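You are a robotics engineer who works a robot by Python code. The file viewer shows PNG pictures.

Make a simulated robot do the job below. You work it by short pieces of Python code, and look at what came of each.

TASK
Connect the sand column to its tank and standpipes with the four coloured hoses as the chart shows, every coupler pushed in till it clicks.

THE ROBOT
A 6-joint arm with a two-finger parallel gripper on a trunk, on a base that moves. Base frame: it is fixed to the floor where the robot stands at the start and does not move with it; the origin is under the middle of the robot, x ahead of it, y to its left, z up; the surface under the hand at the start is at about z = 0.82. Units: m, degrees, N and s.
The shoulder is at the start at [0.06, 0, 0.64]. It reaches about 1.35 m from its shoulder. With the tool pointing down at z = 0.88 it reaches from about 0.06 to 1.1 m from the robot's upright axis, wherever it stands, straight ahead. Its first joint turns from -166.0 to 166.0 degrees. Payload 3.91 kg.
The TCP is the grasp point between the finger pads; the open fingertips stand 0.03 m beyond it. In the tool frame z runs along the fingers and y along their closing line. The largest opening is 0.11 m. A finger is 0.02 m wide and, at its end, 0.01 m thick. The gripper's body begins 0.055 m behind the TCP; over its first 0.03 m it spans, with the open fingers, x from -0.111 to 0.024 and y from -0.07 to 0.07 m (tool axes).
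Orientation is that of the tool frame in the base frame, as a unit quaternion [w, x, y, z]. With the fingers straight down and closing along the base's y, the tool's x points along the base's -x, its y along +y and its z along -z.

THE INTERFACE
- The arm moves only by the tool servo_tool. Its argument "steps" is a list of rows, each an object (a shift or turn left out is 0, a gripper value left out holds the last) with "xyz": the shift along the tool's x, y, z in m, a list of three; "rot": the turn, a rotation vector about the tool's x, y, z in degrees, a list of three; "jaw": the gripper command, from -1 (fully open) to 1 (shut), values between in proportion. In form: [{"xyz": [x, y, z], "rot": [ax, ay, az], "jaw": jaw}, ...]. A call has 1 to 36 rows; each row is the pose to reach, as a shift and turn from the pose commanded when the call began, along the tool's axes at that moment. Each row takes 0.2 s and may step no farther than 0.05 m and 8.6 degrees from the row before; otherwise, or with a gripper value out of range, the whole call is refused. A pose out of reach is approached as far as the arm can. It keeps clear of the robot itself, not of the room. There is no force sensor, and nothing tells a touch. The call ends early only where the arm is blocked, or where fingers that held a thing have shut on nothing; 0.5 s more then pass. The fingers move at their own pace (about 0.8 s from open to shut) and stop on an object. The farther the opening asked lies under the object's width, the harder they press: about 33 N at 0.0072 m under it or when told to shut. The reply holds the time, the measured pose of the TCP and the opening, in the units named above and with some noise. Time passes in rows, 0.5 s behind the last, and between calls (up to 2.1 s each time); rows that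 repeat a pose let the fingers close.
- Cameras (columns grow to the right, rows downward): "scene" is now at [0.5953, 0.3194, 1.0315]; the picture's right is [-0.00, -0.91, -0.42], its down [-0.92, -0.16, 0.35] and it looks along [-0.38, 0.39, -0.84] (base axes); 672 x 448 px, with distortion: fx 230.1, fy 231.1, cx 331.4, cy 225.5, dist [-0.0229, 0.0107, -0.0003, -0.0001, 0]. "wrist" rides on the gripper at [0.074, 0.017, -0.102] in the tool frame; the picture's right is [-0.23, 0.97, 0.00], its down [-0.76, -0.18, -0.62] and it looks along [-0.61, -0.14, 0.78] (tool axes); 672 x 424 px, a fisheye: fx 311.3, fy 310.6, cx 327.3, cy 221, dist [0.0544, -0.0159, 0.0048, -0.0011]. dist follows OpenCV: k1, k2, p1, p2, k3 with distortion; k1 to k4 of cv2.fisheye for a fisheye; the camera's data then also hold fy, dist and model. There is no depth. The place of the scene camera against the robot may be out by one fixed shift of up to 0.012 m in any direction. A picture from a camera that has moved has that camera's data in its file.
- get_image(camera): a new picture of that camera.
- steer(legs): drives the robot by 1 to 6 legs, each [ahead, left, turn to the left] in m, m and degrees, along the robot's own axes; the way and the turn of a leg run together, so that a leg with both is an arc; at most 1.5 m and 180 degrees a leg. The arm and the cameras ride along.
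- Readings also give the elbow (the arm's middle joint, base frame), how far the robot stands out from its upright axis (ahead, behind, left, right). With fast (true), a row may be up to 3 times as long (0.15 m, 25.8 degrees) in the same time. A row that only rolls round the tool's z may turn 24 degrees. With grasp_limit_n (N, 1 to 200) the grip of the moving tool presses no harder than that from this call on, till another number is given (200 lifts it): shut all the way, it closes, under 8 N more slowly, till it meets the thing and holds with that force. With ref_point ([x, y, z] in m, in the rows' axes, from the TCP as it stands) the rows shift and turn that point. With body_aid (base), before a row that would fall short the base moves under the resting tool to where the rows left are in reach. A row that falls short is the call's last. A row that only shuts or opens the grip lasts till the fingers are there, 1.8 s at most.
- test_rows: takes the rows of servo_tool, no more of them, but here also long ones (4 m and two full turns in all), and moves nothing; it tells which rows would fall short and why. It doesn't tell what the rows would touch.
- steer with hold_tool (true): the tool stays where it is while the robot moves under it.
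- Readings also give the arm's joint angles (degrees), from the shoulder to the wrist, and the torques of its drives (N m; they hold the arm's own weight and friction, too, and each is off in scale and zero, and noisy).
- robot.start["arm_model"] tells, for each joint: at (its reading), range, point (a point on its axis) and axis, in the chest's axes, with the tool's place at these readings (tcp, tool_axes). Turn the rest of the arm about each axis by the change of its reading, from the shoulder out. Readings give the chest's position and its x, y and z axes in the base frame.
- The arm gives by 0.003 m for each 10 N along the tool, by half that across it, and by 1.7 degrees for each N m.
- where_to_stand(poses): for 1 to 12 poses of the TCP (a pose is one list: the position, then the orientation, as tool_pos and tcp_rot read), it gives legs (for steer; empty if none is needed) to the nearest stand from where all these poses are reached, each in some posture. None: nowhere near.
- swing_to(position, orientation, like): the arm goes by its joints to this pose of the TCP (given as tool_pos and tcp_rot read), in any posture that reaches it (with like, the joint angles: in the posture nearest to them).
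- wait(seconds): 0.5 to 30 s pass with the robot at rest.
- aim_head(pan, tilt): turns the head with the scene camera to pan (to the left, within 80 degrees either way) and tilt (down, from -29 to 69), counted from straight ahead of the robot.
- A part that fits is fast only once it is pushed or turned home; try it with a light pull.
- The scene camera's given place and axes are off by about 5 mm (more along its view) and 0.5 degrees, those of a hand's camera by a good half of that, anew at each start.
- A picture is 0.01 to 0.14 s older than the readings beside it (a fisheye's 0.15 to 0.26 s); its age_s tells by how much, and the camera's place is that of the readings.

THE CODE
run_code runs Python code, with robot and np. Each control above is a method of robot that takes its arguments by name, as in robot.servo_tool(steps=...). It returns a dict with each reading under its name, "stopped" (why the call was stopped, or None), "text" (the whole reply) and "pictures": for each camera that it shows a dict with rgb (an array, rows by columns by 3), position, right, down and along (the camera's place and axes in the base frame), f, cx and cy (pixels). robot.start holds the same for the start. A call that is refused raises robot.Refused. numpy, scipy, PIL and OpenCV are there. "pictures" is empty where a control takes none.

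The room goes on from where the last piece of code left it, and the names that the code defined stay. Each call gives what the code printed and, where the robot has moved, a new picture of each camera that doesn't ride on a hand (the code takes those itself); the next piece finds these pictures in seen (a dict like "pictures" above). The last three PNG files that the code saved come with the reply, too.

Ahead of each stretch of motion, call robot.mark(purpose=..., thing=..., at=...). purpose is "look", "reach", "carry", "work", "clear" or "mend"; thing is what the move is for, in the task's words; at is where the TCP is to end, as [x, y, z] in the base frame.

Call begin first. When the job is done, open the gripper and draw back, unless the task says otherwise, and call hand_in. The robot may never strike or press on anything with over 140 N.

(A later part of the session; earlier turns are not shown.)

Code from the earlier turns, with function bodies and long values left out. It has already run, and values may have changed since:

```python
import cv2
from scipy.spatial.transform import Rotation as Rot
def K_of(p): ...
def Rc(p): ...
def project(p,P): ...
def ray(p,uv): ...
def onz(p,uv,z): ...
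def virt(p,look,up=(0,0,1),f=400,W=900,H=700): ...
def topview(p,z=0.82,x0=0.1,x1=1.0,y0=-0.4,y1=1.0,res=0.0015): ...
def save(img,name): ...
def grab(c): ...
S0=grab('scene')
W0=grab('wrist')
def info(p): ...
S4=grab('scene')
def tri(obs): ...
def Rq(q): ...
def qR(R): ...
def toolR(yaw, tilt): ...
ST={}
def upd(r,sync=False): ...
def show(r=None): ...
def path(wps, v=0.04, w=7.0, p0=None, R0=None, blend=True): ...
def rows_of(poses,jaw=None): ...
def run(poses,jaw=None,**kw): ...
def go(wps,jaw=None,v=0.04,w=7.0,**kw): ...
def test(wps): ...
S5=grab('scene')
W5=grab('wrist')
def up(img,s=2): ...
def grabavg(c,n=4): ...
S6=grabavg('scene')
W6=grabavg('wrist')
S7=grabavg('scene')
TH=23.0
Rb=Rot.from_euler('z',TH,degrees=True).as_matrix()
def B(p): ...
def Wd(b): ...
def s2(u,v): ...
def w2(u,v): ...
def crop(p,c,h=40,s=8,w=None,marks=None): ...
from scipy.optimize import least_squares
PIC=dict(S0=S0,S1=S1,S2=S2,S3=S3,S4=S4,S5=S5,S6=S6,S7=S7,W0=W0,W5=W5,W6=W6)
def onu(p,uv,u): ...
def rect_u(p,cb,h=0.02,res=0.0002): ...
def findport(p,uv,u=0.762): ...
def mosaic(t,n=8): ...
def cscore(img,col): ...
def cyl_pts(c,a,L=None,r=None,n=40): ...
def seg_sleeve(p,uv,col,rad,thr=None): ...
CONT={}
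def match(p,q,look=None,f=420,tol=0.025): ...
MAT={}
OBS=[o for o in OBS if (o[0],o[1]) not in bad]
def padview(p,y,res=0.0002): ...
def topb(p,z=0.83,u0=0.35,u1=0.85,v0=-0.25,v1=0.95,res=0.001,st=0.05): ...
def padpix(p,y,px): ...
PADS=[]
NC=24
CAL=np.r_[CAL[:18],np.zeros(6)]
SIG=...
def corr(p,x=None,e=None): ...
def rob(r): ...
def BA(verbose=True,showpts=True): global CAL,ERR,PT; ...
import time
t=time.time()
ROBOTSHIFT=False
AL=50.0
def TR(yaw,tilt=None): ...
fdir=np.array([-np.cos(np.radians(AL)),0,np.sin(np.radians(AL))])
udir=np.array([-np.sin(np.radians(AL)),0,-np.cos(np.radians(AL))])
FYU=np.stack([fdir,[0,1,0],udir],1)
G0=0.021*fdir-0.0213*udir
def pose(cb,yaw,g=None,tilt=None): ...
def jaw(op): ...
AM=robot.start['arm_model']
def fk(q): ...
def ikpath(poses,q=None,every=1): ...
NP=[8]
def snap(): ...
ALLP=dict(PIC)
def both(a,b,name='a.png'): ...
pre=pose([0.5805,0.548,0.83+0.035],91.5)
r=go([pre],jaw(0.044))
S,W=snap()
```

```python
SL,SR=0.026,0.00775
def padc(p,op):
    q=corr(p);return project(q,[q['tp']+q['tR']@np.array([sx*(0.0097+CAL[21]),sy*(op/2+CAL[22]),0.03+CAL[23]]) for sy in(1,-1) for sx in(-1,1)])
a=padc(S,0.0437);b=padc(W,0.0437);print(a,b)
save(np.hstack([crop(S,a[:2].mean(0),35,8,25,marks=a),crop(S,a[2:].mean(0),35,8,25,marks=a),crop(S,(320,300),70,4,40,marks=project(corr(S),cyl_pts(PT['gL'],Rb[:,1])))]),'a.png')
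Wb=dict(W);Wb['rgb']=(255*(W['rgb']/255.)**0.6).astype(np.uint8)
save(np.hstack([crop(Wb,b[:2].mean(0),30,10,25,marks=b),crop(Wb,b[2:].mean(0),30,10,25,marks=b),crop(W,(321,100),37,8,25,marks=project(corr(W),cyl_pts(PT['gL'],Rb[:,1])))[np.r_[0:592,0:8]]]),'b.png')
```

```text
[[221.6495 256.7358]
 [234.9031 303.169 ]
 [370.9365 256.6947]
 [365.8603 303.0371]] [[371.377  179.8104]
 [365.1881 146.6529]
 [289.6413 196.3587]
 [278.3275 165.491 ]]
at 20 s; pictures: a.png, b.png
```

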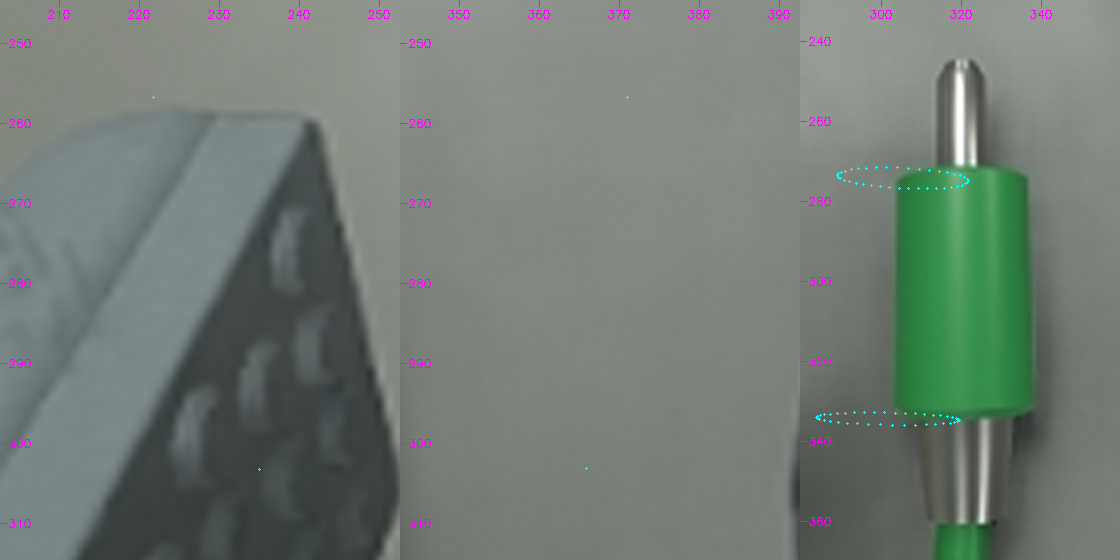

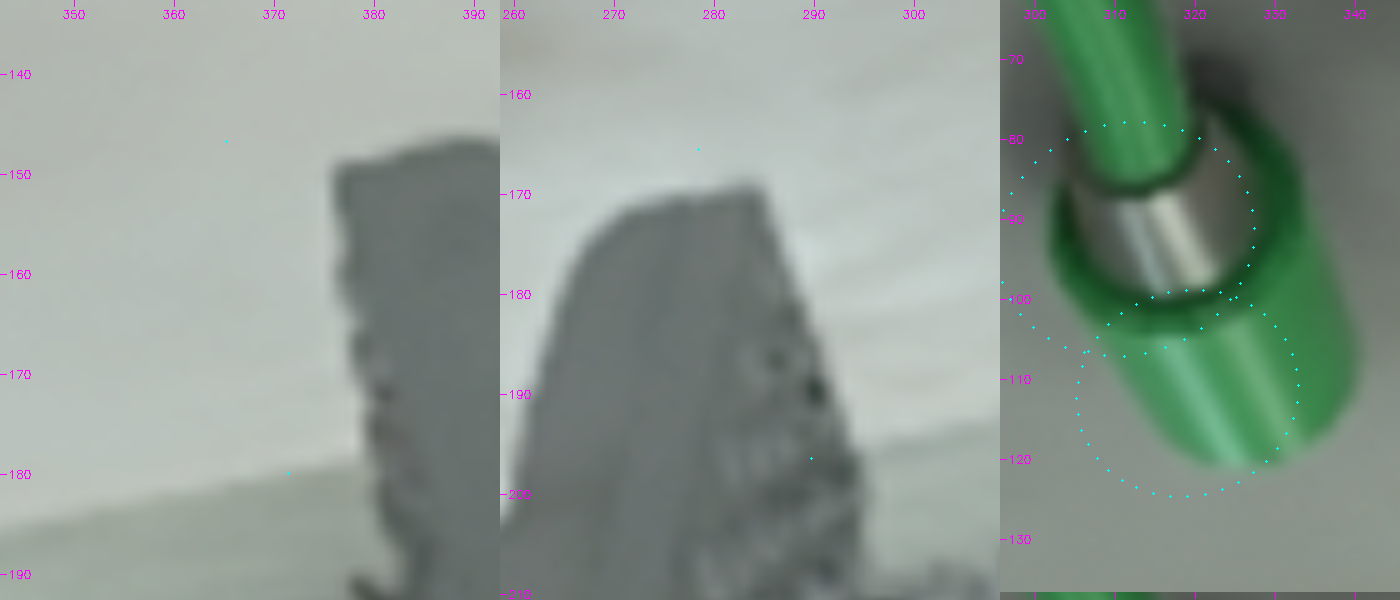

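```python
def addpic(p): PIC[p['name']]=p
def add_sleeve(p,n,uv,axis=None,s=0.6):
    q=corr(p);c=onz(q,uv,0.83)[0];pp=project(q,cyl_pts(c,Rb[:,1] if axis is None else axis));rad=np.linalg.norm(pp-pp.mean(0),axis=1).max()
    cen,pts,img=seg_sleeve(p,uv,n[0],rad);CONT[p['name'],n]=pts
    mm=cv2.moments(cv2.convexHull(pp.astype(np.float32)));off=np.array([mm['m10'],mm['m01']])/mm['m00']-project(q,c)[0]
    OBS.append((p['name'],n,cen-off,s));return cv2.resize(img,(200,200),interpolation=cv2.INTER_AREA)
def add_port(p,n,uv=None,s=0.4):
    q=corr(p);uv=project(q,PT[n])[0] if uv is None else uv
    a,img,_=findport(q,uv,B(PT[n])[0]);OBS.append((p['name'],n,a,s));print(p['name'],n,a,a-project(q,PT[n])[0]);return img[:200,:200]
addpic(S);addpic(W)
wf=lambda u,v:(671-(u-672),423-v)
t=[add_sleeve(S,'gL',(321,303)),add_sleeve(S,'rL',(463,152)),add_sleeve(S,'bL',(92,130)),add_sleeve(W,'gL',(321,98)),add_sleeve(W,'rL',wf(1101,258)),add_sleeve(W,'bL',wf(839,305)),add_port(W,'BOT',wf(1251,156)),add_port(W,'MID',wf(1230,66))]
save(mosaic(t,4),'a.png')
save(np.hstack([crop(S,(245,283),35,8,25),crop(S,(398,283),35,8,25)]),'b.png')
```

```text
W8 BOT [ 93.078  267.0915] [ 5.1359 -0.9239]
W8 MID [112.9786 356.4633] [ 4.2844 -0.7613]
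at 20 s; pictures: a.png, b.png
```

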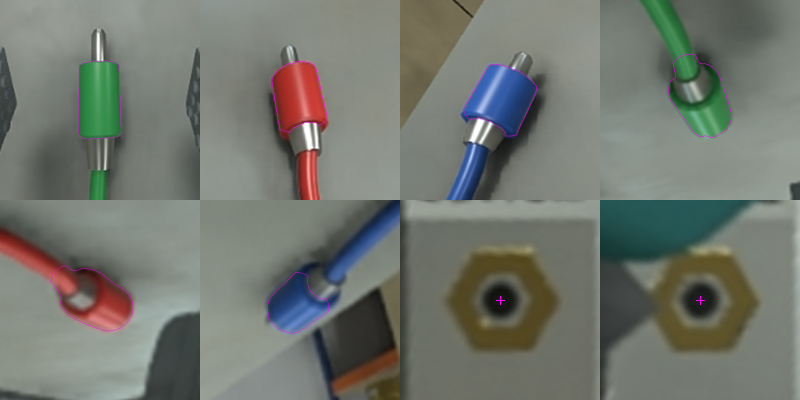

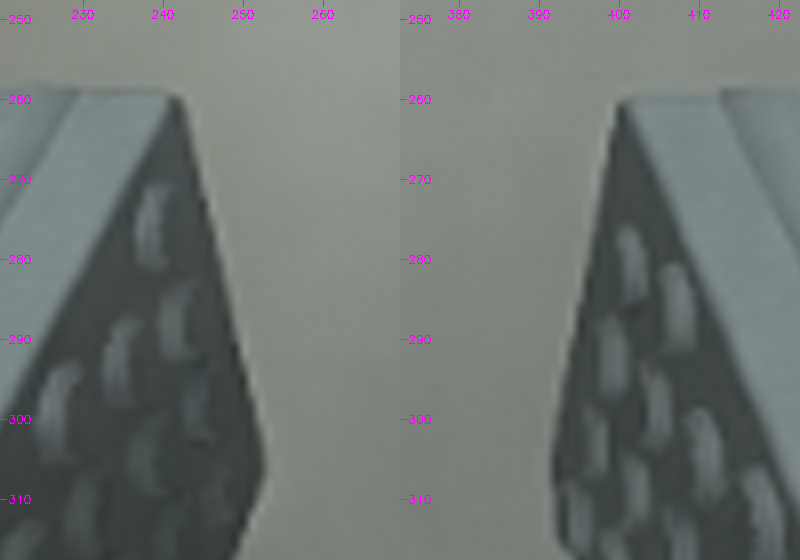

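```python
OBS=[o for o in OBS if not(o[0]=='W8' and o[1] in('gL','rL','bL'))]
OBS.append(('W8','gL',np.array([323,99.2]),0.8))
PADS+=[('S8',-1,1,.0437,np.array([242.3,258.8])),('S8',1,1,.0437,np.array([253,306.5])),('S8',-1,-1,.0437,np.array([399.8,259.3])),('S8',1,-1,.0437,np.array([391.5,307])),
('W8',1,1,.0437,np.array([375.6,149.2])),('W8',1,-1,.0437,np.array([284.7,168.6])),('W8',-1,-1,.0437,np.array([295.5,200]))]
SIG[22]=0.0015
ROBOTSHIFT=True;BA(False,False)
ROBOTSHIFT=False;BA()
```

```text
cost 529.2146535390933 
CAL [-0.9  6.8 -1.  -2.3 -1.  -0.2  4.3  4.5  6.2 -4.3  1.9 -6.9  4.8 -1.1 -6.4  0.9 -1.7  1.   0.7 -0.9 -1.6  0.   1.1 -0.3]
sd [1.2 0.9 0.8 0.8 0.7 0.7 1.4 1.1 0.8 0.3 0.3 0.6 0.3 0.3 0.6 1.  1.1 1.  1.  0.9 0.9 0.1 0.2 0.5]
S0 {'A': [0.0, 0.0], 'B': [-0.2, -0.0], 'C': [-0.1, 0.1], 'rR': [0.4, -0.2], 'bR': [0.1, 0.3], 'bL': [-1.0, -1.0]}
S1 {'B': [-0.0, -0.2], 'C': [-0.1, -0.1], 'rR': [-0.0, 0.4], 'gL': [-0.1, -1.1]}
S3 {'yL': [0.2, 0.4]}
S4 {'gR': [0.0, 0.0], 'yR': [0.6, 0.1]}
S5 {'A': [-0.3, -0.2], 'B': [-0.2, -0.1], 'C': [0.3, -0.1]}
S6 {'INLET': [0.1, -0.2], 'TOP': [0.2, -0.1], 'MID': [0.2, 0.0], 'BOT': [0.1, 0.2], 'A': [0.1, -0.1], 'B': [0.1, -0.1], 'C': [0.1, 0.1], 'TANK': [-0.0, 0.0], 'rL': [-0.1, -0.4], 'gL': [0.0, 0.2], 'rR': [-0.2, -0.4]}
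S7 {'INLET': [0.2, 0.2], 'TOP': [0.2, 0.1], 'MID': [0.2, 0.1], 'BOT': [0.1, 0.2], 'A': [0.1, 0.1], 'B': [0.1, 0.1], 'C': [-0.0, 0.2], 'TANK': [0.0, -0.0], 'rL': [0.1, -0.3], 'gL': [0.2, 0.3], 'yL': [-0.2, -0.3], 'bL': [-0.6, 0.1], 'rR': [-0.1, 0.1], 'bR': [-0.8, 0.2], 'gR': [-0.2, -0.2]}
W0 {'A': [-0.4, -0.0], 'B': [-0.3, -0.4], 'rR': [0.5, -0.7], 'yR': [0.5, -0.1]}
W6 {'INLET': [0.4, 0.1], 'TOP': [0.4, 0.0], 'MID': [0.5, 0.1], 'BOT': [0.5, -0.0], 'A': [0.3, -0.0], 'B': [0.1, 0.0], 'C': [-0.3, -0.2], 'rR': [-0.3, -0.3]}
S8 {'gL': [-0.5, -0.0], 'rL': [-0.2, 0.1], 'bL': [-0.2, 0.3]}
W8 {'BOT': [-0.1, 0.1], 'MID': [-0.0, 0.0], 'gL': [-2.6, 0.5]}
S0 S1 0.76; S5 W5 0.93; S6 W6 0.94; S7 W6 1.09; S6 S7 0.44; S5 S6 0.58; S5 S7 0.64; W5 W6 0.98; S0 S3 1.68; S5 W6 1.22; W5 S6 0.83; pad S7 [-1.  -0.5]; pad S7 [-1.1 -0.4]; pad S7 [-0.5  0.9]; pad S7 [-0.3  0.8]; pad W6 [-1.8  0.8]; pad W6 [-1.8  1. ]; pad W6 [-0.8  0.2]; pad W6 [-0.8  0.4]; pad S8 [0.4 0.2]; pad S8 [ 0.6 -0.4]; pad S8 [ 0.  -0.3]; pad S8 [-0.5 -1. ]; pad W8 [-3.2 -1. ]; pad W8 [-2.2 -1.2]; pad W8 [-1.9 -1.6]; 
cost 521.8353768273088 
CAL [-0.9  6.9 -1.1 -2.3 -1.  -0.6  4.   4.6  6.3 -3.7  1.7 -7.2  4.8  0.6 -6.3  0.7 -2.6  0.6  0.8 -1.1 -1.1  0.1  1.1 -0.3]
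sd [1.2 0.9 0.8 0.8 0.7 0.7 1.4 1.1 0.8 0.4 0.3 0.6 0.3 0.3 0.6 1.  1.1 1.  1.  0.9 0.9 0.1 0.2 0.5]
A [0.7678 0.2838 0.8803] [1.1 0.7 0.8]
B [0.7668 0.2086 0.8801] [1.2 0.7 0.8]
BOT [0.7729 0.5689 0.8896] [0.8 0.8 0.5]
C [0.766  0.1331 0.8794] [1.2 0.8 0.9]
INLET [0.7736 0.5685 1.1102] [3.1 1.4 0.8]
MID [0.7728 0.5688 0.9601] [0.8 0.7 0.5]
TANK [0.7761 0.8392 0.8912] [6.3 9.1 6.9]
TOP [0.7738 0.5686 1.0298] [2.8 1.3 1.1]
bL [0.4339 0.6449 0.8277] [0.8 0.5 0.7]
bR [0.4229 0.0071 0.8293] [1.1 1.3 1.1]
gL [0.5802 0.5474 0.8268] [0.3 0.4 0.6]
gR [ 0.6129 -0.0894  0.829 ] [1.2 1.6 2.3]
rL [0.6598 0.6339 0.8302] [0.7 1.3 1.5]
rR [ 0.65   -0.0027  0.8294] [1.2 1.1 1.1]
yL [0.4811 0.4839 0.8302] [1.1 0.9 1.6]
yR [ 0.4324 -0.153   0.8314] [1.3 2.5 2.2]
at 20 s; pictures: none, as the robot has not moved
```

```python
L=[]
for k in ['W0','W5','W6','W8']:
    p=PIC[k];L.append((p['tR'].T@(p['position']-p['tp']),Rot.from_matrix(p['tR'].T@Rc(p))));print(k,L[-1][0],L[-1][1].as_rotvec(degrees=True))
WT=np.mean([l[0] for l in L],0);WR=Rot.concatenate([l[1] for l in L]).mean().as_matrix()
def settool(ps,w,g):
    tR=Rc(w)@WR.T;tp=w['position']-tR@WT
    for p in ps: p['tR']=tR;p['tp']=tp;p['grp']=g
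settool([PIC[k] for k in['S0','S1','S2','S3','S4','W0']],W0,0);settool([S5,W5],W5,5);settool([S6,S7,W6],W6,6);settool([S,W],W,8)
NC=30
CAL=np.r_[CAL[:24],np.zeros(6)];SIG=np.r_[SIG[:24],[.003,.004,.004]*2];SIG[18:21]=0.002
def corr(p,x=None,e=None):
    x=CAL if x is None else x
    q=dict(p);R=Rc(p);sc=p['cam']=='scene';o=0 if sc else 6
    pos=p['position']+R@x[o+3:o+6];R=R@Rot.from_rotvec(x[o:o+3]).as_matrix()
    if sc: pos=pos+(Rb@x[12:15] if (p.get('stand',1) and ROBOTSHIFT) else x[12:15])+p['tR']@x[18:21]
    i=24 if sc else 27
    q['f']=p['f']*(1+x[i]);q['fy']=p['fy']*(1+x[i]);q['cx']=p['cx']+p['f']*x[i+1];q['cy']=p['cy']+p['f']*x[i+2]
    tp,tR=p['tp'],p['tR']
    if p.get('stand',1)==0:
        Z=Rot.from_rotvec([0,0,x[17]]).as_matrix();pos=Z@pos+[x[15],x[16],0];R=Z@R;tp=Z@tp+[x[15],x[16],0];tR=Z@tR
    if e is not None:
        Z=Rot.from_rotvec(e[:3]).as_matrix();pos=tp+Z@(pos-tp)+e[3:];R=Z@R;tp=tp+e[3:];tR=Z@tR
    q['position']=pos;q['right'],q['down'],q['along']=R.T;q['tp']=tp;q['tR']=tR
    return q
ERR={};ES=np.array([.002]*3+[.0008]*3)
def BA(verbose=True,showpts=True,frm=0):
    global CAL,PT,ERR
    names=sorted({o[1] for o in OBS if sum(1 for b in OBS if b[1]==o[1])>1})
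    X0=np.array([PT[n] if n in PT else tri([(corr(PIC[k]),uv) for k,m,uv,s in OBS if m==n])[0] for n in names])
    keys=list(PIC);ix={n:i for i,n in enumerate(names)};gs=sorted({p['grp'] for p in PIC.values()});gi={g:i for i,g in enumerate(gs)};n0=NC+6*len(gs)
    ob={k:[(ix[m],uv,s) for kk,m,uv,s in OBS if kk==k and m in ix] for k in keys}
    ob={k:(np.array([o[0] for o in v]),np.array([o[1] for o in v]),np.array([o[2] for o in v])) for k,v in ob.items() if v}
    def f(z,rep=False):
        x=z[:NC];E=z[NC:n0].reshape(-1,6);X=z[n0:].reshape(-1,3)
        C={k:corr(PIC[k],x,E[gi[PIC[k]['grp']]]) for k in keys};res=[x/SIG,(E/ES).ravel()]
        for k,(i,uv,s) in ob.items():
            r=project(C[k],X[i])-uv;res.append(rob((r/s[:,None]).ravel()))
            if rep and PIC[k]['grp']>=frm: print(k,{names[j]:np.round(e,1).tolist() for j,e in zip(i,r)})
        for (a,b),ms in MAT.items():
            if len(ms)<4: continue
            ms=np.array(ms);n=np.cross(C[b]['position']-C[a]['position'],ray(C[a],ms[:,0]));n/=np.linalg.norm(n,axis=1)[:,None]
            r=(n*ray(C[b],ms[:,1])).sum(1);res.append(rob(r/0.002))
            if rep and not frm: print(a,b,round(np.median(abs(r))*1e3,2),end='; ')
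        for k,sx,sy,op,uv in PADS:
            q=C[k];r=project(q,q['tp']+q['tR']@np.array([sx*(0.0097+x[21]),sy*(op/2+x[22]),0.03+x[23]]))[0]-uv;res.append(rob(r/0.7))
            if rep: print('pad',k,r.round(1),end='; ')
        zs=np.array([X[ix[n],2] for n in names if len(n)==2 and n[1] in 'LR']);res.append((zs-zs.mean())/0.0005)
        col=B(np.array([X[ix[n]] for n in['BOT','MID','TOP','INLET']]))[:,:2];res.append(((col-col.mean(0))/0.0005).ravel())
        return np.concatenate(res)
    z0=np.r_[CAL,np.array([ERR.get(g,np.zeros(6)) for g in gs]).ravel(),X0.ravel()]
    s=least_squares(f,z0,x_scale=0.001,max_nfev=12,ftol=1e-4)
    if verbose: f(s.x,True)
    sd=np.sqrt(np.diag(np.linalg.inv(s.jac.T@s.jac)))
    CAL=s.x[:NC];X=s.x[n0:].reshape(-1,3);PT=dict(zip(names,X));ERR=dict(zip(gs,s.x[NC:n0].reshape(-1,6)))
    print('\ncost',s.cost,'\nCAL',(CAL*1e3).round(1));print('sd',(sd[:NC]*1e3).round(1))
    if showpts:
        print({g:(e*1e3).round(1).tolist() for g,e in ERR.items()})
        for n,x,d in zip(names,X,sd[n0:].reshape(-1,3)): print(n,B(x),(d*1e3).round(1))
t=time.time()
ROBOTSHIFT=True;BA(False,False)
ROBOTSHIFT=False;BA();print(time.time()-t)
```

```text
W0 [ 0.0747  0.017  -0.1021] [-27.4819 -34.5977  98.7781]
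W5 [ 0.073   0.0178 -0.1027] [-27.3595 -34.6267  98.703 ]
W6 [ 0.0741  0.0161 -0.1   ] [-27.4499 -34.287   98.7971]
W8 [ 0.0728  0.019  -0.1022] [-27.2933 -34.5017  98.8274]

cost 635.1766943417382 
CAL [-0.   7.4 -2.3 -3.3 -1.8  0.2 -0.8  1.2  2.9 -4.3  0.7 -3.6  4.1 -2.7 -8.5  0.3 -0.9  1.5 -0.4 -0.9 -1.1 -0.1  0.5 -0.9 -0.5 -1.7 -2.6 -3.2 -4.9
  2.8]
sd [1.5 0.9 0.3 0.7 0.5 0.6 2.2 2.5 0.7 0.2 0.4 0.8 0.1 0.1 0.6 1.3 1.3 1.7 0.7 0.7 0.9 0.1 0.1 0.6 1.1 0.9 1.  1.1 2.6 1.9]
S0 {'A': [-0.1, 0.3], 'B': [-0.3, 0.2], 'C': [-0.2, 0.2], 'rR': [0.5, -0.3], 'bR': [0.1, 0.4], 'bL': [-1.4, -0.7]}
S1 {'B': [-0.1, -0.3], 'C': [-0.1, -0.2], 'rR': [-0.0, 0.4], 'gL': [-1.4, 0.1]}
S3 {'yL': [0.8, 0.1]}
S4 {'gR': [-0.0, 0.0], 'yR': [0.6, -0.6]}
S5 {'A': [-0.1, -0.1], 'B': [-0.0, 0.0], 'C': [0.3, -0.1]}
S6 {'INLET': [0.2, 0.2], 'TOP': [0.3, 0.3], 'MID': [0.3, 0.2], 'BOT': [0.2, 0.3], 'A': [0.1, -0.1], 'B': [0.2, -0.1], 'C': [0.2, 0.1], 'TANK': [0.1, -0.0], 'rL': [-0.1, 0.1], 'gL': [0.7, 0.1], 'rR': [-0.1, -0.1]}
S7 {'INLET': [0.1, 0.1], 'TOP': [0.1, 0.0], 'MID': [0.1, -0.0], 'BOT': [-0.0, -0.0], 'A': [0.0, -0.2], 'B': [0.1, -0.1], 'C': [-0.0, 0.0], 'TANK': [-0.1, 0.0], 'rL': [-0.1, -0.1], 'gL': [0.4, -0.1], 'yL': [-0.3, -0.0], 'bL': [0.0, -0.2], 'rR': [-0.2, -0.0], 'bR': [-0.9, 0.1], 'gR': [0.4, -0.0]}
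W0 {'A': [-1.0, 0.2], 'B': [-0.9, -0.3], 'rR': [0.6, -1.1], 'yR': [0.5, -0.8]}
W6 {'INLET': [1.0, 0.3], 'TOP': [0.9, 0.1], 'MID': [0.9, 0.1], 'BOT': [0.8, 0.0], 'A': [0.3, -0.2], 'B': [0.1, -0.1], 'C': [-0.2, -0.2], 'rR': [-0.0, -0.5]}
S8 {'gL': [-0.4, -0.3], 'rL': [0.0, 0.1], 'bL': [-0.3, -0.0]}
W8 {'BOT': [-0.2, 0.1], 'MID': [-0.1, 0.0], 'gL': [-1.4, -0.3]}
S0 S1 0.74; S5 W5 1.96; S6 W6 1.46; S7 W6 0.66; S6 S7 0.49; S5 S6 0.66; S5 S7 0.61; W5 W6 1.72; S0 S3 1.69; S5 W6 0.89; W5 S6 0.62; pad S7 [0.6 0.2]; pad S7 [-0.1  0.2]; pad S7 [-0.2  1. ]; pad S7 [0.1 0.7]; pad W6 [0.  1.1]; pad W6 [0.2 1.1]; pad W6 [-0.2 -0. ]; pad W6 [-0.3  0.1]; pad S8 [-0.7 -0.9]; pad S8 [-0.3 -0.1]; pad S8 [ 0.6 -1. ]; pad S8 [-0.4 -0.4]; pad W8 [-1.1  0.2]; pad W8 [-0.1 -0.4]; pad W8 [ 0.2 -0.6]; 
cost 558.3696171608588 
CAL [ 0.1  6.8 -2.4 -3.5 -1.7 -0.  -0.1 -0.   3.3 -4.2  0.8 -3.6  4.9 -0.9 -8.3  0.3 -1.9  1.4 -0.1 -1.  -0.9 -0.1  0.4 -1.  -0.4 -2.7 -2.3 -3.  -6.2
  2.2]
sd [1.5 0.9 0.3 0.6 0.5 0.6 2.2 2.5 0.7 0.2 0.4 0.8 0.1 0.1 0.5 1.3 1.3 1.7 0.7 0.7 0.9 0.1 0.1 0.6 1.1 0.9 1.  1.  2.6 1.9]
{0: [1.1, 1.1, -0.9, -0.3, -0.2, 1.1], 5: [3.5, 0.8, 2.3, 0.3, -0.1, -0.7], 6: [-0.1, 0.5, 0.5, -0.3, 0.9, -0.7], 8: [0.2, 1.2, -0.5, 0.3, -0.6, 0.2]}
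A [0.7679 0.2842 0.8791] [1.3 1.1 1. ]
B [0.7671 0.2089 0.8789] [1.3 1.2 1. ]
BOT [0.7698 0.5688 0.89  ] [1.  1.  0.8]
C [0.7663 0.1334 0.8782] [1.4 1.3 1. ]
INLET [0.77   0.5688 1.1088] [1.1 1.  0.9]
MID [0.7699 0.5688 0.9597] [1.  1.  0.8]
TANK [0.7786 0.8407 0.8867] [6.3 8.9 6.9]
TOP [0.7699 0.5687 1.0292] [1.1 1.  0.9]
bL [0.4341 0.6432 0.8276] [0.9 0.8 0.9]
bR [0.4243 0.0076 0.828 ] [1.3 1.6 0.9]
gL [0.5791 0.5466 0.828 ] [0.7 0.8 0.8]
gR [ 0.613  -0.0894  0.828 ] [1.4 1.8 1. ]
rL [0.6592 0.6337 0.8281] [0.8 1.1 1. ]
rR [ 0.6507 -0.0021  0.8282] [1.3 1.5 1. ]
yL [0.4812 0.4837 0.8282] [1.1 1.1 1. ]
yR [ 0.432  -0.1543  0.8282] [1.6 2.2 1. ]
14.191827774047852
at 20 s; pictures: none, as the robot has not moved
```

```python
RD={'W0':([0.5275,0.2743,0.9987],[-0.001,0,1,-0.0007]),'W5':([0.3888,0.1989,1.1293],[0.574,0.001,0.819,0.001]),'W6':([0.08705,0.66575,1.13025],[0.563,-0.16,0.803,0.114]),'W8':([0.3304,0.714,0.8856],[-0.227,0.762,-0.49,-0.357])}
A=np.vstack([np.c_[Rq(q),np.eye(3)] for p,q in RD.values()]);b=np.concatenate([PIC[k]['position']-v[0] for k,v in RD.items()])
x=np.linalg.lstsq(A,b,rcond=None)[0];print(x,(A@x-b)*1e3)
for k,w in [('S0','W0'),('S1','W0'),('S5','W5'),('S6','W6'),('S7','W6'),('S8','W8')]:
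    p=PIC[k];R=Rq(RD[w][1]);print(k,R.T@(p['position']-RD[w][0]),Rot.from_matrix(R.T@Rc(p)).as_rotvec(degrees=True),'| via wrist',p['tR'].T@(p['position']-p['tp']),Rot.from_matrix(p['tR'].T@Rc(p)).as_rotvec(degrees=True))
print(ST['cp'],qR(ST['cR']))
```

```text
[ 0.0743  0.0178 -0.1006 -0.0004 -0.0007  0.0014] [-0.0384  0.092  -0.0846  1.0717 -0.7913 -0.5656 -1.5826  0.6572  1.3738  0.5493  0.0422 -0.7236]
S0 [-0.0677  0.0451 -0.033 ] [-36.9394  -2.0677 -92.1255] | via wrist [-0.0686  0.0456 -0.0324] [-37.0376  -1.9872 -92.1119]
S1 [-0.1007  0.0454 -0.0326] [-23.5281 -15.8827 -89.4504] | via wrist [-0.1016  0.0459 -0.0319] [-23.6248 -15.8015 -89.445 ]
S5 [-0.1112 -0.0003 -0.0247] [  0.1634   0.0002 -90.0218] | via wrist [-0.1105 -0.0006 -0.0236] [  0.0348  -0.0562 -89.9979]
S6 [-0.1108 -0.0005 -0.0232] [ -0.1002  -0.1199 -90.0947] | via wrist [-0.1113  0.0005 -0.0252] [  0.0949  -0.0569 -90.0388]
S7 [-0.0542 -0.0109 -0.0254] [-19.3162  27.9158 -86.2741] | via wrist [-0.0547 -0.0099 -0.0273] [-19.1345  27.9573 -86.1811]
S8 [-0.0562  0.0007 -0.0261] [-22.8073  22.786  -87.8575] | via wrist [-0.0555 -0.0006 -0.0258] [-22.7717  22.7165 -87.933 ]
[0.3289 0.7121 0.8863] [np.float64(-0.22862569073563543), np.float64(0.7622402066512469), np.float64(-0.49028937598884825), np.float64(-0.35543844571512495)]
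at 20 s; pictures: none, as the robot has not moved
```

```python
for ks,w in [(['S0','S1','S2','S3','S4','W0'],'W0'),(['S5','W5'],'W5'),(['S6','S7','W6'],'W6'),(['S8','W8'],'W8')]:
    for k in ks: PIC[k]['tp']=np.array(RD[w][0]);PIC[k]['tR']=Rq(RD[w][1])
# head kinematics in the tool frame
def headR(pan,tilt):
    p,t=np.radians([pan,tilt]);a=np.array([np.sin(t),np.cos(t)*np.sin(p),np.cos(t)*np.cos(p)]);u=np.array([-np.cos(t),np.sin(t)*np.sin(p),np.sin(t)*np.cos(p)])
    return np.stack([np.cross(-u,a),-u,a],1)
SK=[k for k in PIC if k[0]=='S']
for k in SK:
    a=PIC[k]['tR'].T@PIC[k]['along'];r_=PIC[k]['tR'].T@PIC[k]['right'];PIC[k]['hd']=(np.degrees(np.arctan2(r_[2],-r_[1])),np.degrees(np.arcsin(a[0])));print(k,np.round(PIC[k]['hd'],2))
for k,h in dict(S0=(24.9,22.4),S1=(25.05,4.95),S5=(-.1,-.1),S6=(-.1,-.1),S7=(-5.8,30.2),S8=(0,29)).items(): PIC[k]['hd']=h
A=np.vstack([np.c_[PIC[k]['tR'],PIC[k]['tR']@headR(*PIC[k]['hd']),np.eye(3)] for k in SK]);b=np.concatenate([PIC[k]['position']-PIC[k]['tp'] for k in SK])
x=np.linalg.lstsq(A,b,rcond=None)[0];print(x,((A@x-b)*1e3).round(1));HP,HC=x[:3],x[3:6]
def corr(p,x=None,e=None):
    x=CAL if x is None else x
    q=dict(p);sc=p['cam']=='scene';o=0 if sc else 6
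    if sc: R=headR(*p.get('hd',p.get('head')));pos=HP+x[18:21]+R@HC
    else: R=WR;pos=WT
    pos=pos+R@x[o+3:o+6];R=R@Rot.from_rotvec(x[o:o+3]).as_matrix()
    i=24 if sc else 27
    q['f']=p['f']*(1+x[i]);q['fy']=p['fy']*(1+x[i]);q['cx']=p['cx']+p['f']*x[i+1];q['cy']=p['cy']+p['f']*x[i+2]
    tp,tR=p['tp'],p['tR']
    if p.get('stand',1)==0:
        Z=Rot.from_rotvec([0,0,x[17]]).as_matrix();tp=Z@tp+[x[15],x[16],0];tR=Z@tR
    if e is not None: tp=tp+e[3:];tR=Rot.from_rotvec(e[:3]).as_matrix()@tR
    q['position']=tp+tR@pos;q['right'],q['down'],q['along']=(tR@R).T;q['tp']=tp;q['tR']=tR
    return q
SIG[18:21]=0.005;ES=np.array([.0025]*3+[.001]*3);ERR={}
BA()
q=corr(S,None,ERR[8]);print('gL in f,y,u',(q['tR'].T@(PT['gL']-q['tp']))@FYU)
```

```text
S0 [24.93 22.36]
S1 [25.08  4.94]
S2 [ 74.88 -14.99]
S3 [69.98 34.93]
S4 [-54.95  24.98]
S5 [-0.11 -0.1 ]
S6 [ 0.14 -0.01]
S7 [-5.61 30.25]
S8 [ 0.   29.08]
[-0.0845  0.0005 -0.1288  0.     -0.0253  0.1054  0.0002 -0.0006  0.0011] [ 0.1 -0.1 -0.3  0.  -0.1  0.2 -0.1 -0.1  0.2  0.   0.1  0.1  0.1  0.1  0.2  0.9 -0.1 -0.6 -0.6 -0.1  0.4 -0.6  0.1  0.3  0.   0.3 -0.5]
S0 {'A': [-0.0, 0.1], 'B': [-0.4, 0.2], 'C': [-0.4, 0.2], 'rR': [-0.1, -0.2], 'bR': [0.2, 0.1], 'bL': [-0.9, -0.3]}
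S1 {'B': [0.3, -0.7], 'C': [0.2, -0.6], 'rR': [-0.1, -0.1], 'gL': [-0.8, -0.4]}
S3 {'yL': [0.8, 0.4]}
S4 {'gR': [-0.0, 13.6], 'yR': [-0.7, -8.0]}
S5 {'A': [0.1, -0.1], 'B': [-0.3, 0.2], 'C': [-0.0, 0.1]}
S6 {'INLET': [0.2, 0.5], 'TOP': [0.3, 0.2], 'MID': [0.6, -0.3], 'BOT': [0.5, -0.2], 'A': [0.2, -0.1], 'B': [0.2, -0.1], 'C': [0.3, 0.0], 'TANK': [-0.5, -0.9], 'rL': [-0.9, 0.7], 'gL': [-0.2, 0.2], 'rR': [0.3, -0.1]}
S7 {'INLET': [0.2, 1.4], 'TOP': [0.3, 0.5], 'MID': [0.5, -0.2], 'BOT': [0.4, -0.2], 'A': [0.1, -0.1], 'B': [0.2, -0.1], 'C': [0.1, 0.1], 'TANK': [0.5, 1.7], 'rL': [-0.6, 0.5], 'gL': [-0.1, 0.1], 'yL': [-0.4, -0.2], 'bL': [-0.0, -0.0], 'rR': [0.0, 0.1], 'bR': [-0.7, 0.3], 'gR': [-0.3, 1.6]}
W0 {'A': [-0.0, -8.0], 'B': [-0.5, -8.1], 'rR': [-4.3, -8.8], 'yR': [-0.6, 0.0]}
W6 {'INLET': [0.7, -1.0], 'TOP': [0.6, -0.8], 'MID': [0.5, -0.3], 'BOT': [0.4, -0.3], 'A': [0.4, -0.2], 'B': [0.2, -0.1], 'C': [-0.1, -0.2], 'rR': [-0.1, -0.2]}
S8 {'gL': [0.2, 0.3], 'rL': [0.3, 0.4], 'bL': [-0.2, 0.0]}
W8 {'BOT': [0.1, -0.0], 'MID': [0.2, -0.1], 'gL': [3.3, 3.5]}
S0 S1 1.3; S5 W5 3.76; S6 W6 1.65; S7 W6 0.94; S6 S7 0.47; S5 S6 0.52; S5 S7 0.74; W5 W6 1.06; S0 S3 0.94; S5 W6 0.98; W5 S6 0.63; pad S7 [-0.1 -0.2]; pad S7 [-0.5 -0.3]; pad S7 [-1.9 -0. ]; pad S7 [-1.3 -0.2]; pad W6 [0.3 0.7]; pad W6 [0.4 0.5]; pad W6 [-0.4  0. ]; pad W6 [-0.6  0.1]; pad S8 [ 3.  15.6]; pad S8 [ 3.3 15.1]; pad S8 [10.2 15.1]; pad S8 [ 7.9 14.4]; pad W8 [-0.3 -0.4]; pad W8 [-1.  -0.4]; pad W8 [-0.6 -0.5]; 
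cost 749.4736615567882 
CAL [-0.9  6.3 -1.2 -1.6 -0.2 -1.1 -1.1  1.   4.9 -4.   1.9 -6.3  0.   0.   0.   0.8  0.5 -2.2  3.6 -2.5  3.5  0.1  1.  -2.6 -0.2 -1.7 -0.8 -2.1 -3.
  1.9]
sd [1.7 1.  0.3 0.7 0.6 0.6 2.3 2.5 0.8 0.2 0.5 0.9 6.  6.  6.  1.4 1.5 1.9 0.6 0.7 1.  0.1 0.2 0.7 1.2 0.9 1.  1.1 2.6 2. ]
{0: [1.4, -0.6, -2.7, 2.8, 1.0, -0.1], 5: [5.4, 1.3, 1.7, -2.6, -0.9, -0.2], 6: [1.3, 2.2, 1.0, 0.4, 1.4, 0.3], 8: [-2.3, 1.2, 1.9, -0.6, -1.5, 0.7]}
A [0.7646 0.2844 0.8812] [1.4 1.2 1.1]
B [0.7632 0.2093 0.8811] [1.4 1.3 1.1]
BOT [0.7721 0.5682 0.8906] [1.2 1.2 1. ]
C [0.762  0.134  0.8803] [1.5 1.5 1.2]
INLET [0.772  0.5682 1.1099] [1.3 1.2 1.1]
MID [0.7721 0.568  0.961 ] [1.2 1.2 0.9]
TANK [0.8199 0.8683 0.8582] [15.6 22.8 17.9]
TOP [0.7719 0.5683 1.0301] [1.3 1.2 1. ]
bL [0.4321 0.6454 0.8296] [1.1 1.  1.1]
bR [0.4191 0.0101 0.83  ] [1.4 1.9 1.1]
gL [0.5774 0.5488 0.8294] [0.8 0.9 1.1]
gR [ 0.603  -0.0806  0.8299] [4.7 2.6 1.1]
rL [0.657  0.6359 0.8302] [1.  1.3 1.1]
rR [ 0.6455 -0.0008  0.8301] [1.5 1.8 1.1]
yL [0.4793 0.4851 0.83  ] [1.2 1.2 1.1]
yR [ 0.4359 -0.1544  0.8299] [1.7 2.6 1.1]
gL in f,y,u [ 0.022   0.0036 -0.057 ]
at 20 s; pictures: none, as the robot has not moved
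```

```python
_corr=corr
def corr(p,x=None,e=None):
    x=CAL if x is None else x
    q=_corr(p,x,e)
    if p['cam']=='scene': q['position']=q['position']+(Rb@x[12:15] if (p.get('stand',1) and ROBOTSHIFT) else x[12:15])
    return q
for ROBOTSHIFT in (True,False):
    CAL[12:15]=[.005,-.001,-.007];CAL[18:21]=0;ERR={};CAL[23]=0
    BA(not ROBOTSHIFT,not ROBOTSHIFT)
q=corr(S,None,ERR[8]);print('gL in f,y,u',(q['tR'].T@(PT['gL']-q['tp']))@FYU)
```

```text
cost 620.5104999992003 
CAL [-0.3  6.9 -1.2 -2.3 -0.8  0.1 -1.8 -1.5  4.4 -4.   0.4 -4.3  4.8 -2.3 -6.8 -0.6 -1.1 -0.8 -1.1 -0.3 -1.9  0.   0.9 -0.3 -0.6 -1.9 -1.6 -2.8 -5.3
  2.7]
sd [1.6 0.9 0.3 0.7 0.5 0.6 2.2 2.5 0.8 0.2 0.5 0.8 0.1 0.1 0.6 1.4 1.4 1.9 0.8 0.7 1.  0.1 0.1 0.7 1.2 0.9 1.  1.1 2.6 1.9]
S0 {'A': [-0.0, 0.4], 'B': [-0.4, 0.3], 'C': [-0.4, 0.3], 'rR': [0.2, -0.2], 'bR': [0.1, 0.2], 'bL': [-0.9, -0.3]}
S1 {'B': [0.2, -0.5], 'C': [0.1, -0.5], 'rR': [0.0, 0.1], 'gL': [-0.5, -0.1]}
S3 {'yL': [0.8, 0.3]}
S4 {'gR': [0.0, -1.5], 'yR': [0.4, -0.6]}
S5 {'A': [-0.0, -0.1], 'B': [-0.1, 0.1], 'C': [0.2, -0.0]}
S6 {'INLET': [0.2, 0.0], 'TOP': [0.3, 0.1], 'MID': [0.3, 0.1], 'BOT': [0.2, 0.3], 'A': [0.1, -0.1], 'B': [0.2, -0.1], 'C': [0.2, 0.1], 'TANK': [-0.0, 0.0], 'rL': [-0.4, -0.2], 'gL': [0.9, 0.1], 'rR': [0.2, -0.1]}
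S7 {'INLET': [0.2, 0.1], 'TOP': [0.1, -0.0], 'MID': [0.2, -0.0], 'BOT': [0.1, 0.0], 'A': [-0.0, -0.1], 'B': [0.1, -0.1], 'C': [0.0, 0.0], 'TANK': [0.0, -0.0], 'rL': [-0.3, -0.3], 'gL': [0.7, -0.1], 'yL': [-0.4, -0.2], 'bL': [0.1, 0.1], 'rR': [-0.0, -0.0], 'bR': [-0.5, 0.1], 'gR': [-0.2, -0.7]}
W0 {'A': [-0.4, 0.2], 'B': [-0.3, -0.0], 'rR': [0.5, -0.6], 'yR': [0.4, -0.6]}
W6 {'INLET': [0.8, 0.1], 'TOP': [0.7, -0.0], 'MID': [0.7, -0.1], 'BOT': [0.5, -0.1], 'A': [0.3, -0.2], 'B': [0.2, -0.1], 'C': [-0.2, -0.2], 'rR': [0.0, -0.2]}
S8 {'gL': [-0.5, -0.3], 'rL': [-0.1, 0.3], 'bL': [-0.1, 0.0]}
W8 {'BOT': [-0.1, 0.1], 'MID': [-0.0, 0.0], 'gL': [-1.3, 0.3]}
S0 S1 1.27; S5 W5 1.82; S6 W6 1.46; S7 W6 0.72; S6 S7 0.45; S5 S6 0.57; S5 S7 0.64; W5 W6 0.99; S0 S3 1.04; S5 W6 0.9; W5 S6 0.51; pad S7 [-0.1  0.1]; pad S7 [-0.4  0.2]; pad S7 [-0.3  0.2]; pad S7 [-0.1  0.2]; pad W6 [-0.1  0.8]; pad W6 [-0.1  0.6]; pad W6 [-0.2 -0. ]; pad W6 [-0.4  0.1]; pad S8 [-0.  -0.1]; pad S8 [ 0.2 -0.1]; pad S8 [ 0.1 -0.5]; pad S8 [-0.6 -0.7]; pad W8 [-0.8 -0.2]; pad W8 [-0.8 -0.4]; pad W8 [-0.5 -0.5]; 
cost 527.0170800410576 
CAL [-0.2  6.2 -1.3 -2.2 -0.6 -0.4 -1.2 -1.6  4.9 -3.9  0.5 -4.5  5.5 -0.4 -7.2 -0.5 -2.4 -1.  -1.2 -0.1 -1.8  0.   0.9 -0.3 -0.1 -2.9 -1.1 -2.4 -5.8
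  2.4]
sd [1.6 0.9 0.3 0.6 0.5 0.6 2.2 2.5 0.7 0.2 0.5 0.8 0.2 0.1 0.5 1.4 1.4 1.9 0.8 0.7 1.  0.1 0.1 0.7 1.1 0.9 1.  1.  2.6 1.9]
{0: [1.8, 1.5, -0.8, -0.0, -0.0, 0.6], 5: [3.1, 0.5, 1.4, -0.1, -0.6, -0.3], 6: [-0.3, 1.1, 2.9, 0.1, 1.2, -0.8], 8: [-0.4, -0.4, -1.0, 0.1, -0.6, 0.5]}
A [0.7693 0.2834 0.8786] [1.4 1.2 1.1]
B [0.7682 0.2079 0.8784] [1.4 1.3 1.1]
BOT [0.7724 0.5691 0.8895] [1.2 1.2 1. ]
C [0.7672 0.1321 0.8777] [1.5 1.4 1.1]
INLET [0.7725 0.569  1.1097] [1.3 1.1 1. ]
MID [0.7725 0.569  0.9597] [1.2 1.1 0.9]
TANK [0.779  0.8411 0.8887] [6.4 9.  6.9]
TOP [0.7725 0.5689 1.0296] [1.3 1.1 1. ]
bL [0.4339 0.6447 0.8274] [1.  1.  1.1]
bR [0.4232 0.0068 0.8275] [1.4 1.8 1.1]
gL [0.5802 0.547  0.8272] [0.8 0.9 1. ]
gR [ 0.6144 -0.0903  0.8275] [1.7 2.  1.1]
rL [0.6615 0.6352 0.8277] [1.  1.2 1.1]
rR [ 0.6506 -0.0035  0.8276] [1.5 1.7 1.1]
yL [0.4818 0.4845 0.8277] [1.2 1.2 1.1]
yR [ 0.431  -0.1546  0.8277] [1.7 2.4 1.1]
gL in f,y,u [ 0.0195  0.002  -0.0589]
at 20 s; pictures: none, as the robot has not moved
```

```python
def axis_of(yaw,pitch=0): return Wd([np.cos(np.radians(yaw))*np.cos(np.radians(pitch)),np.sin(np.radians(yaw))*np.cos(np.radians(pitch)),np.sin(np.radians(pitch))])
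from scipy.spatial import ConvexHull
def sdist(q,c,a,pts,L=None,r=None):
    eq=ConvexHull(project(q,cyl_pts(c,a,L,r,72))).equations
    return (pts@eq[:,:2].T+eq[:,2]).max(1)
def fit_lying(p,col,cb,yaw,z=0.8277,free=False,uv=None):
    q=corr(p);c=Wd([cb[0],cb[1],z]) if uv is None else onz(q,uv,z)[0]
    pp=project(q,cyl_pts(c,axis_of(yaw)));rad=np.linalg.norm(pp-pp.mean(0),axis=1).max()
    cen,pts,img=seg_sleeve(p,pp.mean(0),col,rad);cb=B(onz(q,cen,z)[0])
    def f(x): return sdist(q,Wd([x[0],x[1],z]),axis_of(x[2]*1000),pts,*(x[3:] if free else ()))
    s=least_squares(f,[cb[0],cb[1],yaw/1000]+([SL,SR] if free else []),loss='soft_l1',f_scale=0.4,x_scale=0.001)
    print('fit',col,s.x,'rms',np.sqrt(np.mean(s.fun**2)).round(2));return np.array([s.x[0],s.x[1],z]),s.x[2]*1000,img
fit_lying(S,'g',[.58,.547],91,free=True);fit_lying(S,'r',[.661,.635],89,free=True);fit_lying(S,'b',[.434,.645],89,free=True);fit_lying(S0,'r',[.6506,-.0035],-90,free=True)
cb,yaw,_=fit_lying(S,'g',[.58,.547],91)
def rel(target):
    # command that brings the measured pose to target
    return (ST['cp']+target[0]-ST['p'],target[1]@ST['R'].T@ST['cR'])
tg=pose([0.580,0.5475,0.8277],yaw)
robot.mark(purpose='reach',thing='green hose, left coupler',at=tg[0].tolist())
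r=go([rel(tg)],v=0.012);show();print('err',(ST['p']-tg[0])*1e3,Rot.from_matrix(tg[1].T@ST['R']).as_rotvec(degrees=True))
S,W=snap();both(S,W)
```

```text
fit g [0.5806 0.5474 0.0932 0.0259 0.0078] rms 0.31
fit r [0.6613 0.636  0.089  0.0198 0.0079] rms 1.15
fit b [0.4348 0.6452 0.0895 0.0216 0.008 ] rms 1.24
fit r [ 0.6508 -0.0051 -0.0912  0.0235  0.0079] rms 0.6
fit g [0.5806 0.5474 0.0931] rms 0.31
{'time': 22.4, 'stopped': None, 'tool_pos': [0.329, 0.7106, 0.849], 'tcp_rot': [-0.225, 0.769, -0.479, -0.358], 'opening': 0.0437, 'joint angles': [1.0, 3.5, 0.0, 117.9, 53.0, 73.2, -117.7], 'joint torques': [1.94, -28.69, 0.78, -17.41, 1.11, 0.77, -0.25], 'stands out': [0.702, 0.305, 0.305, 0.305], 'head pan, tilt': [0.0, 29.0], 'robot x, y, heading': [-0.1924, 0.3326, 23.0]}
err [-0.2209 -1.1491  0.    ] [ 0.1623 -0.038  -0.0947]
snap 9
at 22 s; pictures: scene, a.png
```

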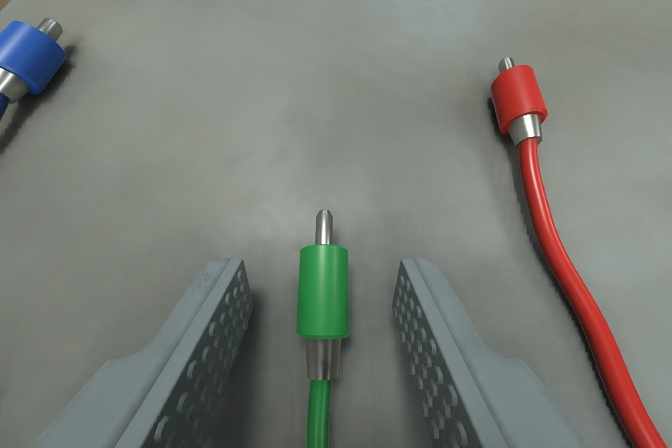

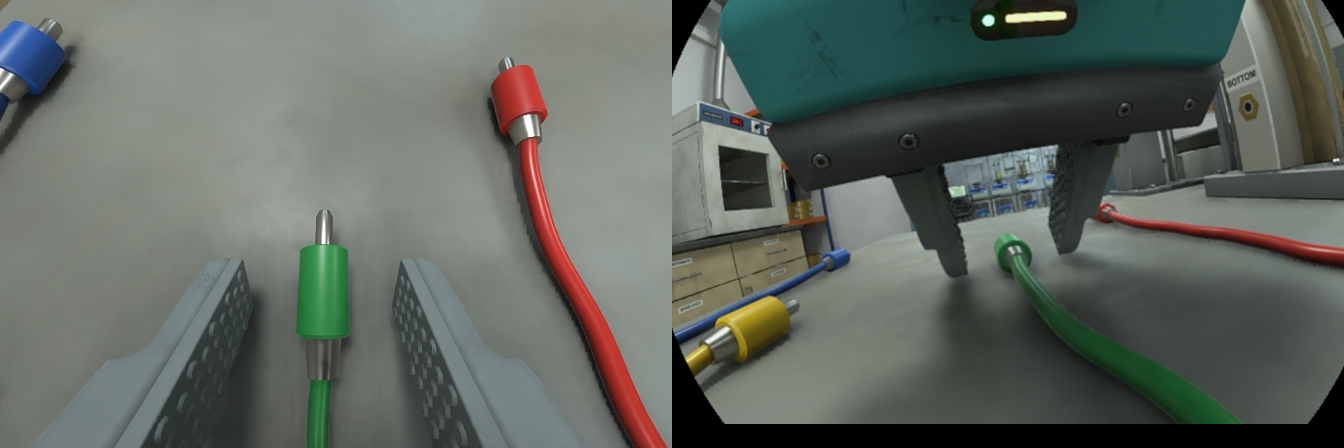

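```python
r=run([(ST['cp'],ST['cR'])],1.0);show()
S,W=snap();both(S,W)
save(np.hstack([crop(S,(322,290),100,4,60),crop(W,(335,172),40,10,40)]),'b.png')
```

```text
{'time': 23.2, 'stopped': None, 'tool_pos': [0.329, 0.7109, 0.8507], 'tcp_rot': [-0.224, 0.77, -0.478, -0.359], 'opening': 0.0144, 'joint angles': [1.0, 3.4, 0.0, 117.9, 52.9, 73.4, -117.5], 'joint torques': [1.18, -27.7, 0.72, -18.46, 1.21, 0.73, -0.25], 'stands out': [0.7, 0.305, 0.305, 0.305], 'head pan, tilt': [0.0, 29.0], 'robot x, y, heading': [-0.1924, 0.3326, 23.0]}
snap 10
at 23 s; pictures: scene, a.png, b.png
```

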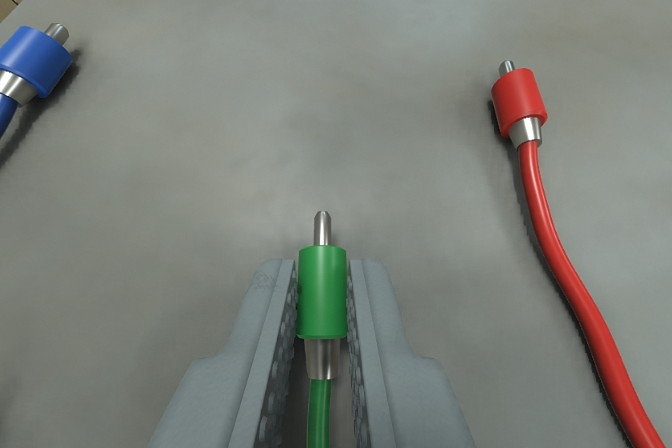

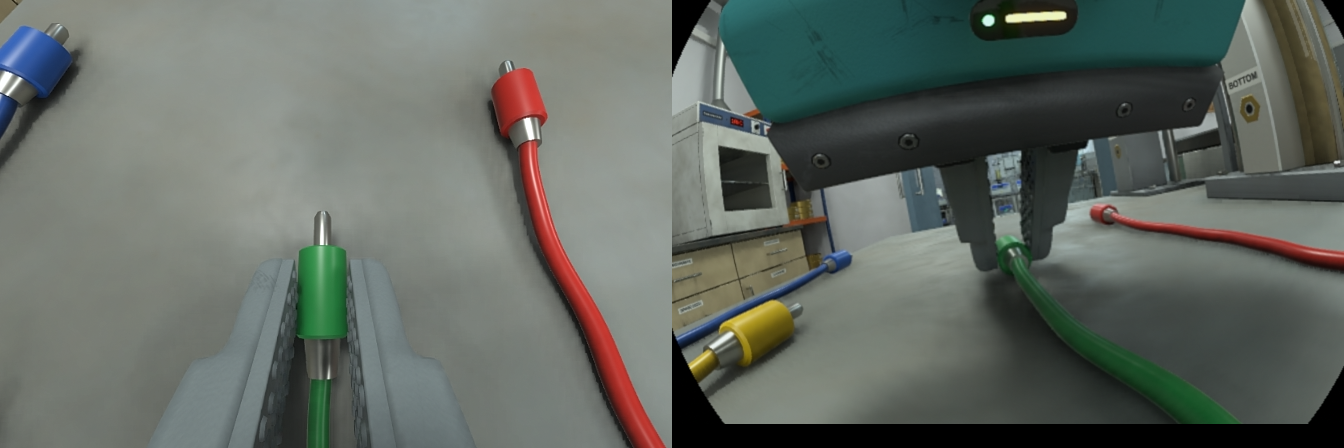

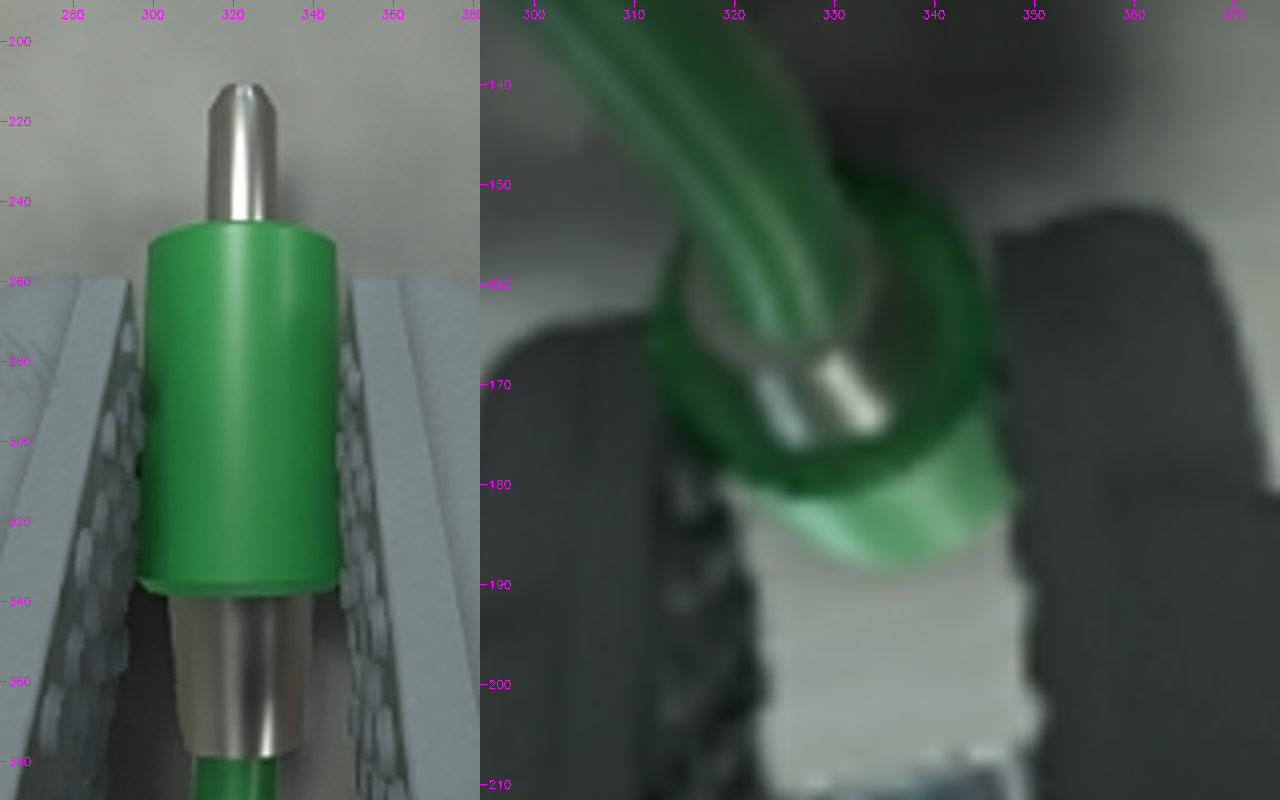

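```python
G1=0.021*fdir-0.023*udir
def cur_c(g=None): return B(ST['cp']+ST['cR']@(G1 if g is None else g))
def cur_yaw():
    d=B(ST['cR']@fdir);return np.degrees(np.arctan2(d[1],d[0]))
from scipy.interpolate import PchipInterpolator
def cpath(keys,v=0.035,w=6.5,g=None):
    # smooth path of the sleeve centre through keys (u,v,z,yaw), from the commanded pose
    g=G1 if g is None else g
    K=np.array([np.r_[cur_c(g),cur_yaw()]]+[list(k) for k in keys],float)
    d=np.diff(K,axis=0);T=np.r_[0,np.cumsum(np.maximum(np.maximum(np.linalg.norm(d[:,:3],axis=1)/v,abs(d[:,3])/w),0.2))]
    sp=PchipInterpolator(T,K);tt=np.linspace(0,T[-1],400);Q=sp(tt);d=np.diff(Q,axis=0)
    s=np.r_[0,np.cumsum(np.maximum(np.linalg.norm(d[:,:3],axis=1)/v,abs(d[:,3])/w))]
    n=int(np.ceil(s[-1]+1.6));wt=np.ones(n)
    if n>4: wt[0]=wt[-1]=0.4;wt[1]=wt[-2]=0.8
    Q=sp(np.interp(np.cumsum(wt)/wt.sum()*s[-1],s,tt))
    return [pose(k[:3],k[3],g) for k in Q]
PY=-0.7
def standoff(n,gap=0.04,dz=-0.005): b=B(PT[n]);return [b[0]-0.026-gap,b[1]+0.0008,b[2]+dz,PY]
c=cur_c();ps=cpath([[c[0]+0.005,c[1],c[2]+0.03,88],standoff('BOT')])
ikpath(ps,every=3)
robot.mark(purpose='carry',thing='green hose coupler to BOTTOM',at=ps[-1][0].tolist())
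r=run(ps);show();print('tcp',B(ST['p']),'err',(ST['p']-ST['cp'])*1e3)
S,W=snap();both(S,W)
```

```text
0 [   1.    3.  117.   53.   73. -115.] tcp [0.58  0.525 0.863] wrist [0.58 0.37 0.99] elbow [0.09 0.38 1.23]
3 [   0.   -2.  119.   57.   62. -103.] tcp [0.593 0.527 0.89 ] wrist [0.55 0.38 1.02] elbow [0.04 0.38 1.23]
6 [ -3.  -5. 121.  59.  46. -90.] tcp [0.61  0.532 0.899] wrist [0.52 0.4  1.03] elbow [0.01 0.38 1.23]
9 [ -8.  -6. 122.  53.  28. -69.] tcp [0.63  0.542 0.904] wrist [0.51 0.45 1.04] elbow [-0.    0.38  1.23]
12 [-14.  -5. 121.  15.  15. -17.] tcp [0.655 0.554 0.907] wrist [0.51 0.5  1.04] elbow [0.01 0.38 1.23]
15 [-20.  -2. 117. -42.  21.  52.] tcp [0.681 0.568 0.908] wrist [0.52 0.56 1.04] elbow [0.04 0.39 1.23]
16 [-21.  -1. 116. -46.  23.  57.] tcp [0.685 0.57  0.908] wrist [0.53 0.57 1.04] elbow [0.05 0.39 1.23]
STOPPED time: 24.6
tool_pos: [0.3409, 0.7199, 0.8922]
tcp_rot: [-0.281, 0.673, -0.609, -0.312]
opening: 0.0
joint angles: [0.0, -2.0, 0.0, 119.0, 57.2, 60.4, -102.0]
joint torques: [0.79, -22.7, 0.37, -19.08, 1.24, 0.47, -0.28]
elbow: [-0.1132, 0.364, 1.2329]
joints allow a turn about the tool's z of: [270.0, -70.0]
robot x, y, heading: [-0.1924, 0.3326, 23.0]
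stands out: [0.689, 0.305, 0.305, 0.305]
chest position: [-0.1353, 0.3555, 0.6386]
chest axes: [[0.9209, 0.3898, -0.0027], [-0.3898, 0.9209, -0.0001], [0.0025, 0.0012, 1.0]]
head pan, tilt: [0.0, 29.0]
stopped in row 5: the held thing left the tool; the commanded pose is now the measured one
{'time': 24.6, 'stopped': 'stopped in row 5: the held thing left the tool; the commanded pose is now the measured one', 'tool_pos': [0.3409, 0.7199, 0.8922], 'tcp_rot': [-0.281, 0.673, -0.609, -0.312], 'opening': 0.0, 'joint angles': [0.0, -2.0, 0.0, 119.0, 57.2, 60.4, -102.0], 'joint torques': [0.79, -22.7, 0.37, -19.08, 1.24, 0.47, -0.28], 'stands out': [0.689, 0.305, 0.305, 0.305], 'head pan, tilt': [0.0, 29.0], 'robot x, y, heading': [-0.1924, 0.3326, 23.0]}
tcp [0.5951 0.5295 0.8922] err [0. 0. 0.]
snap 11
at 25 s; pictures: scene, a.png
```

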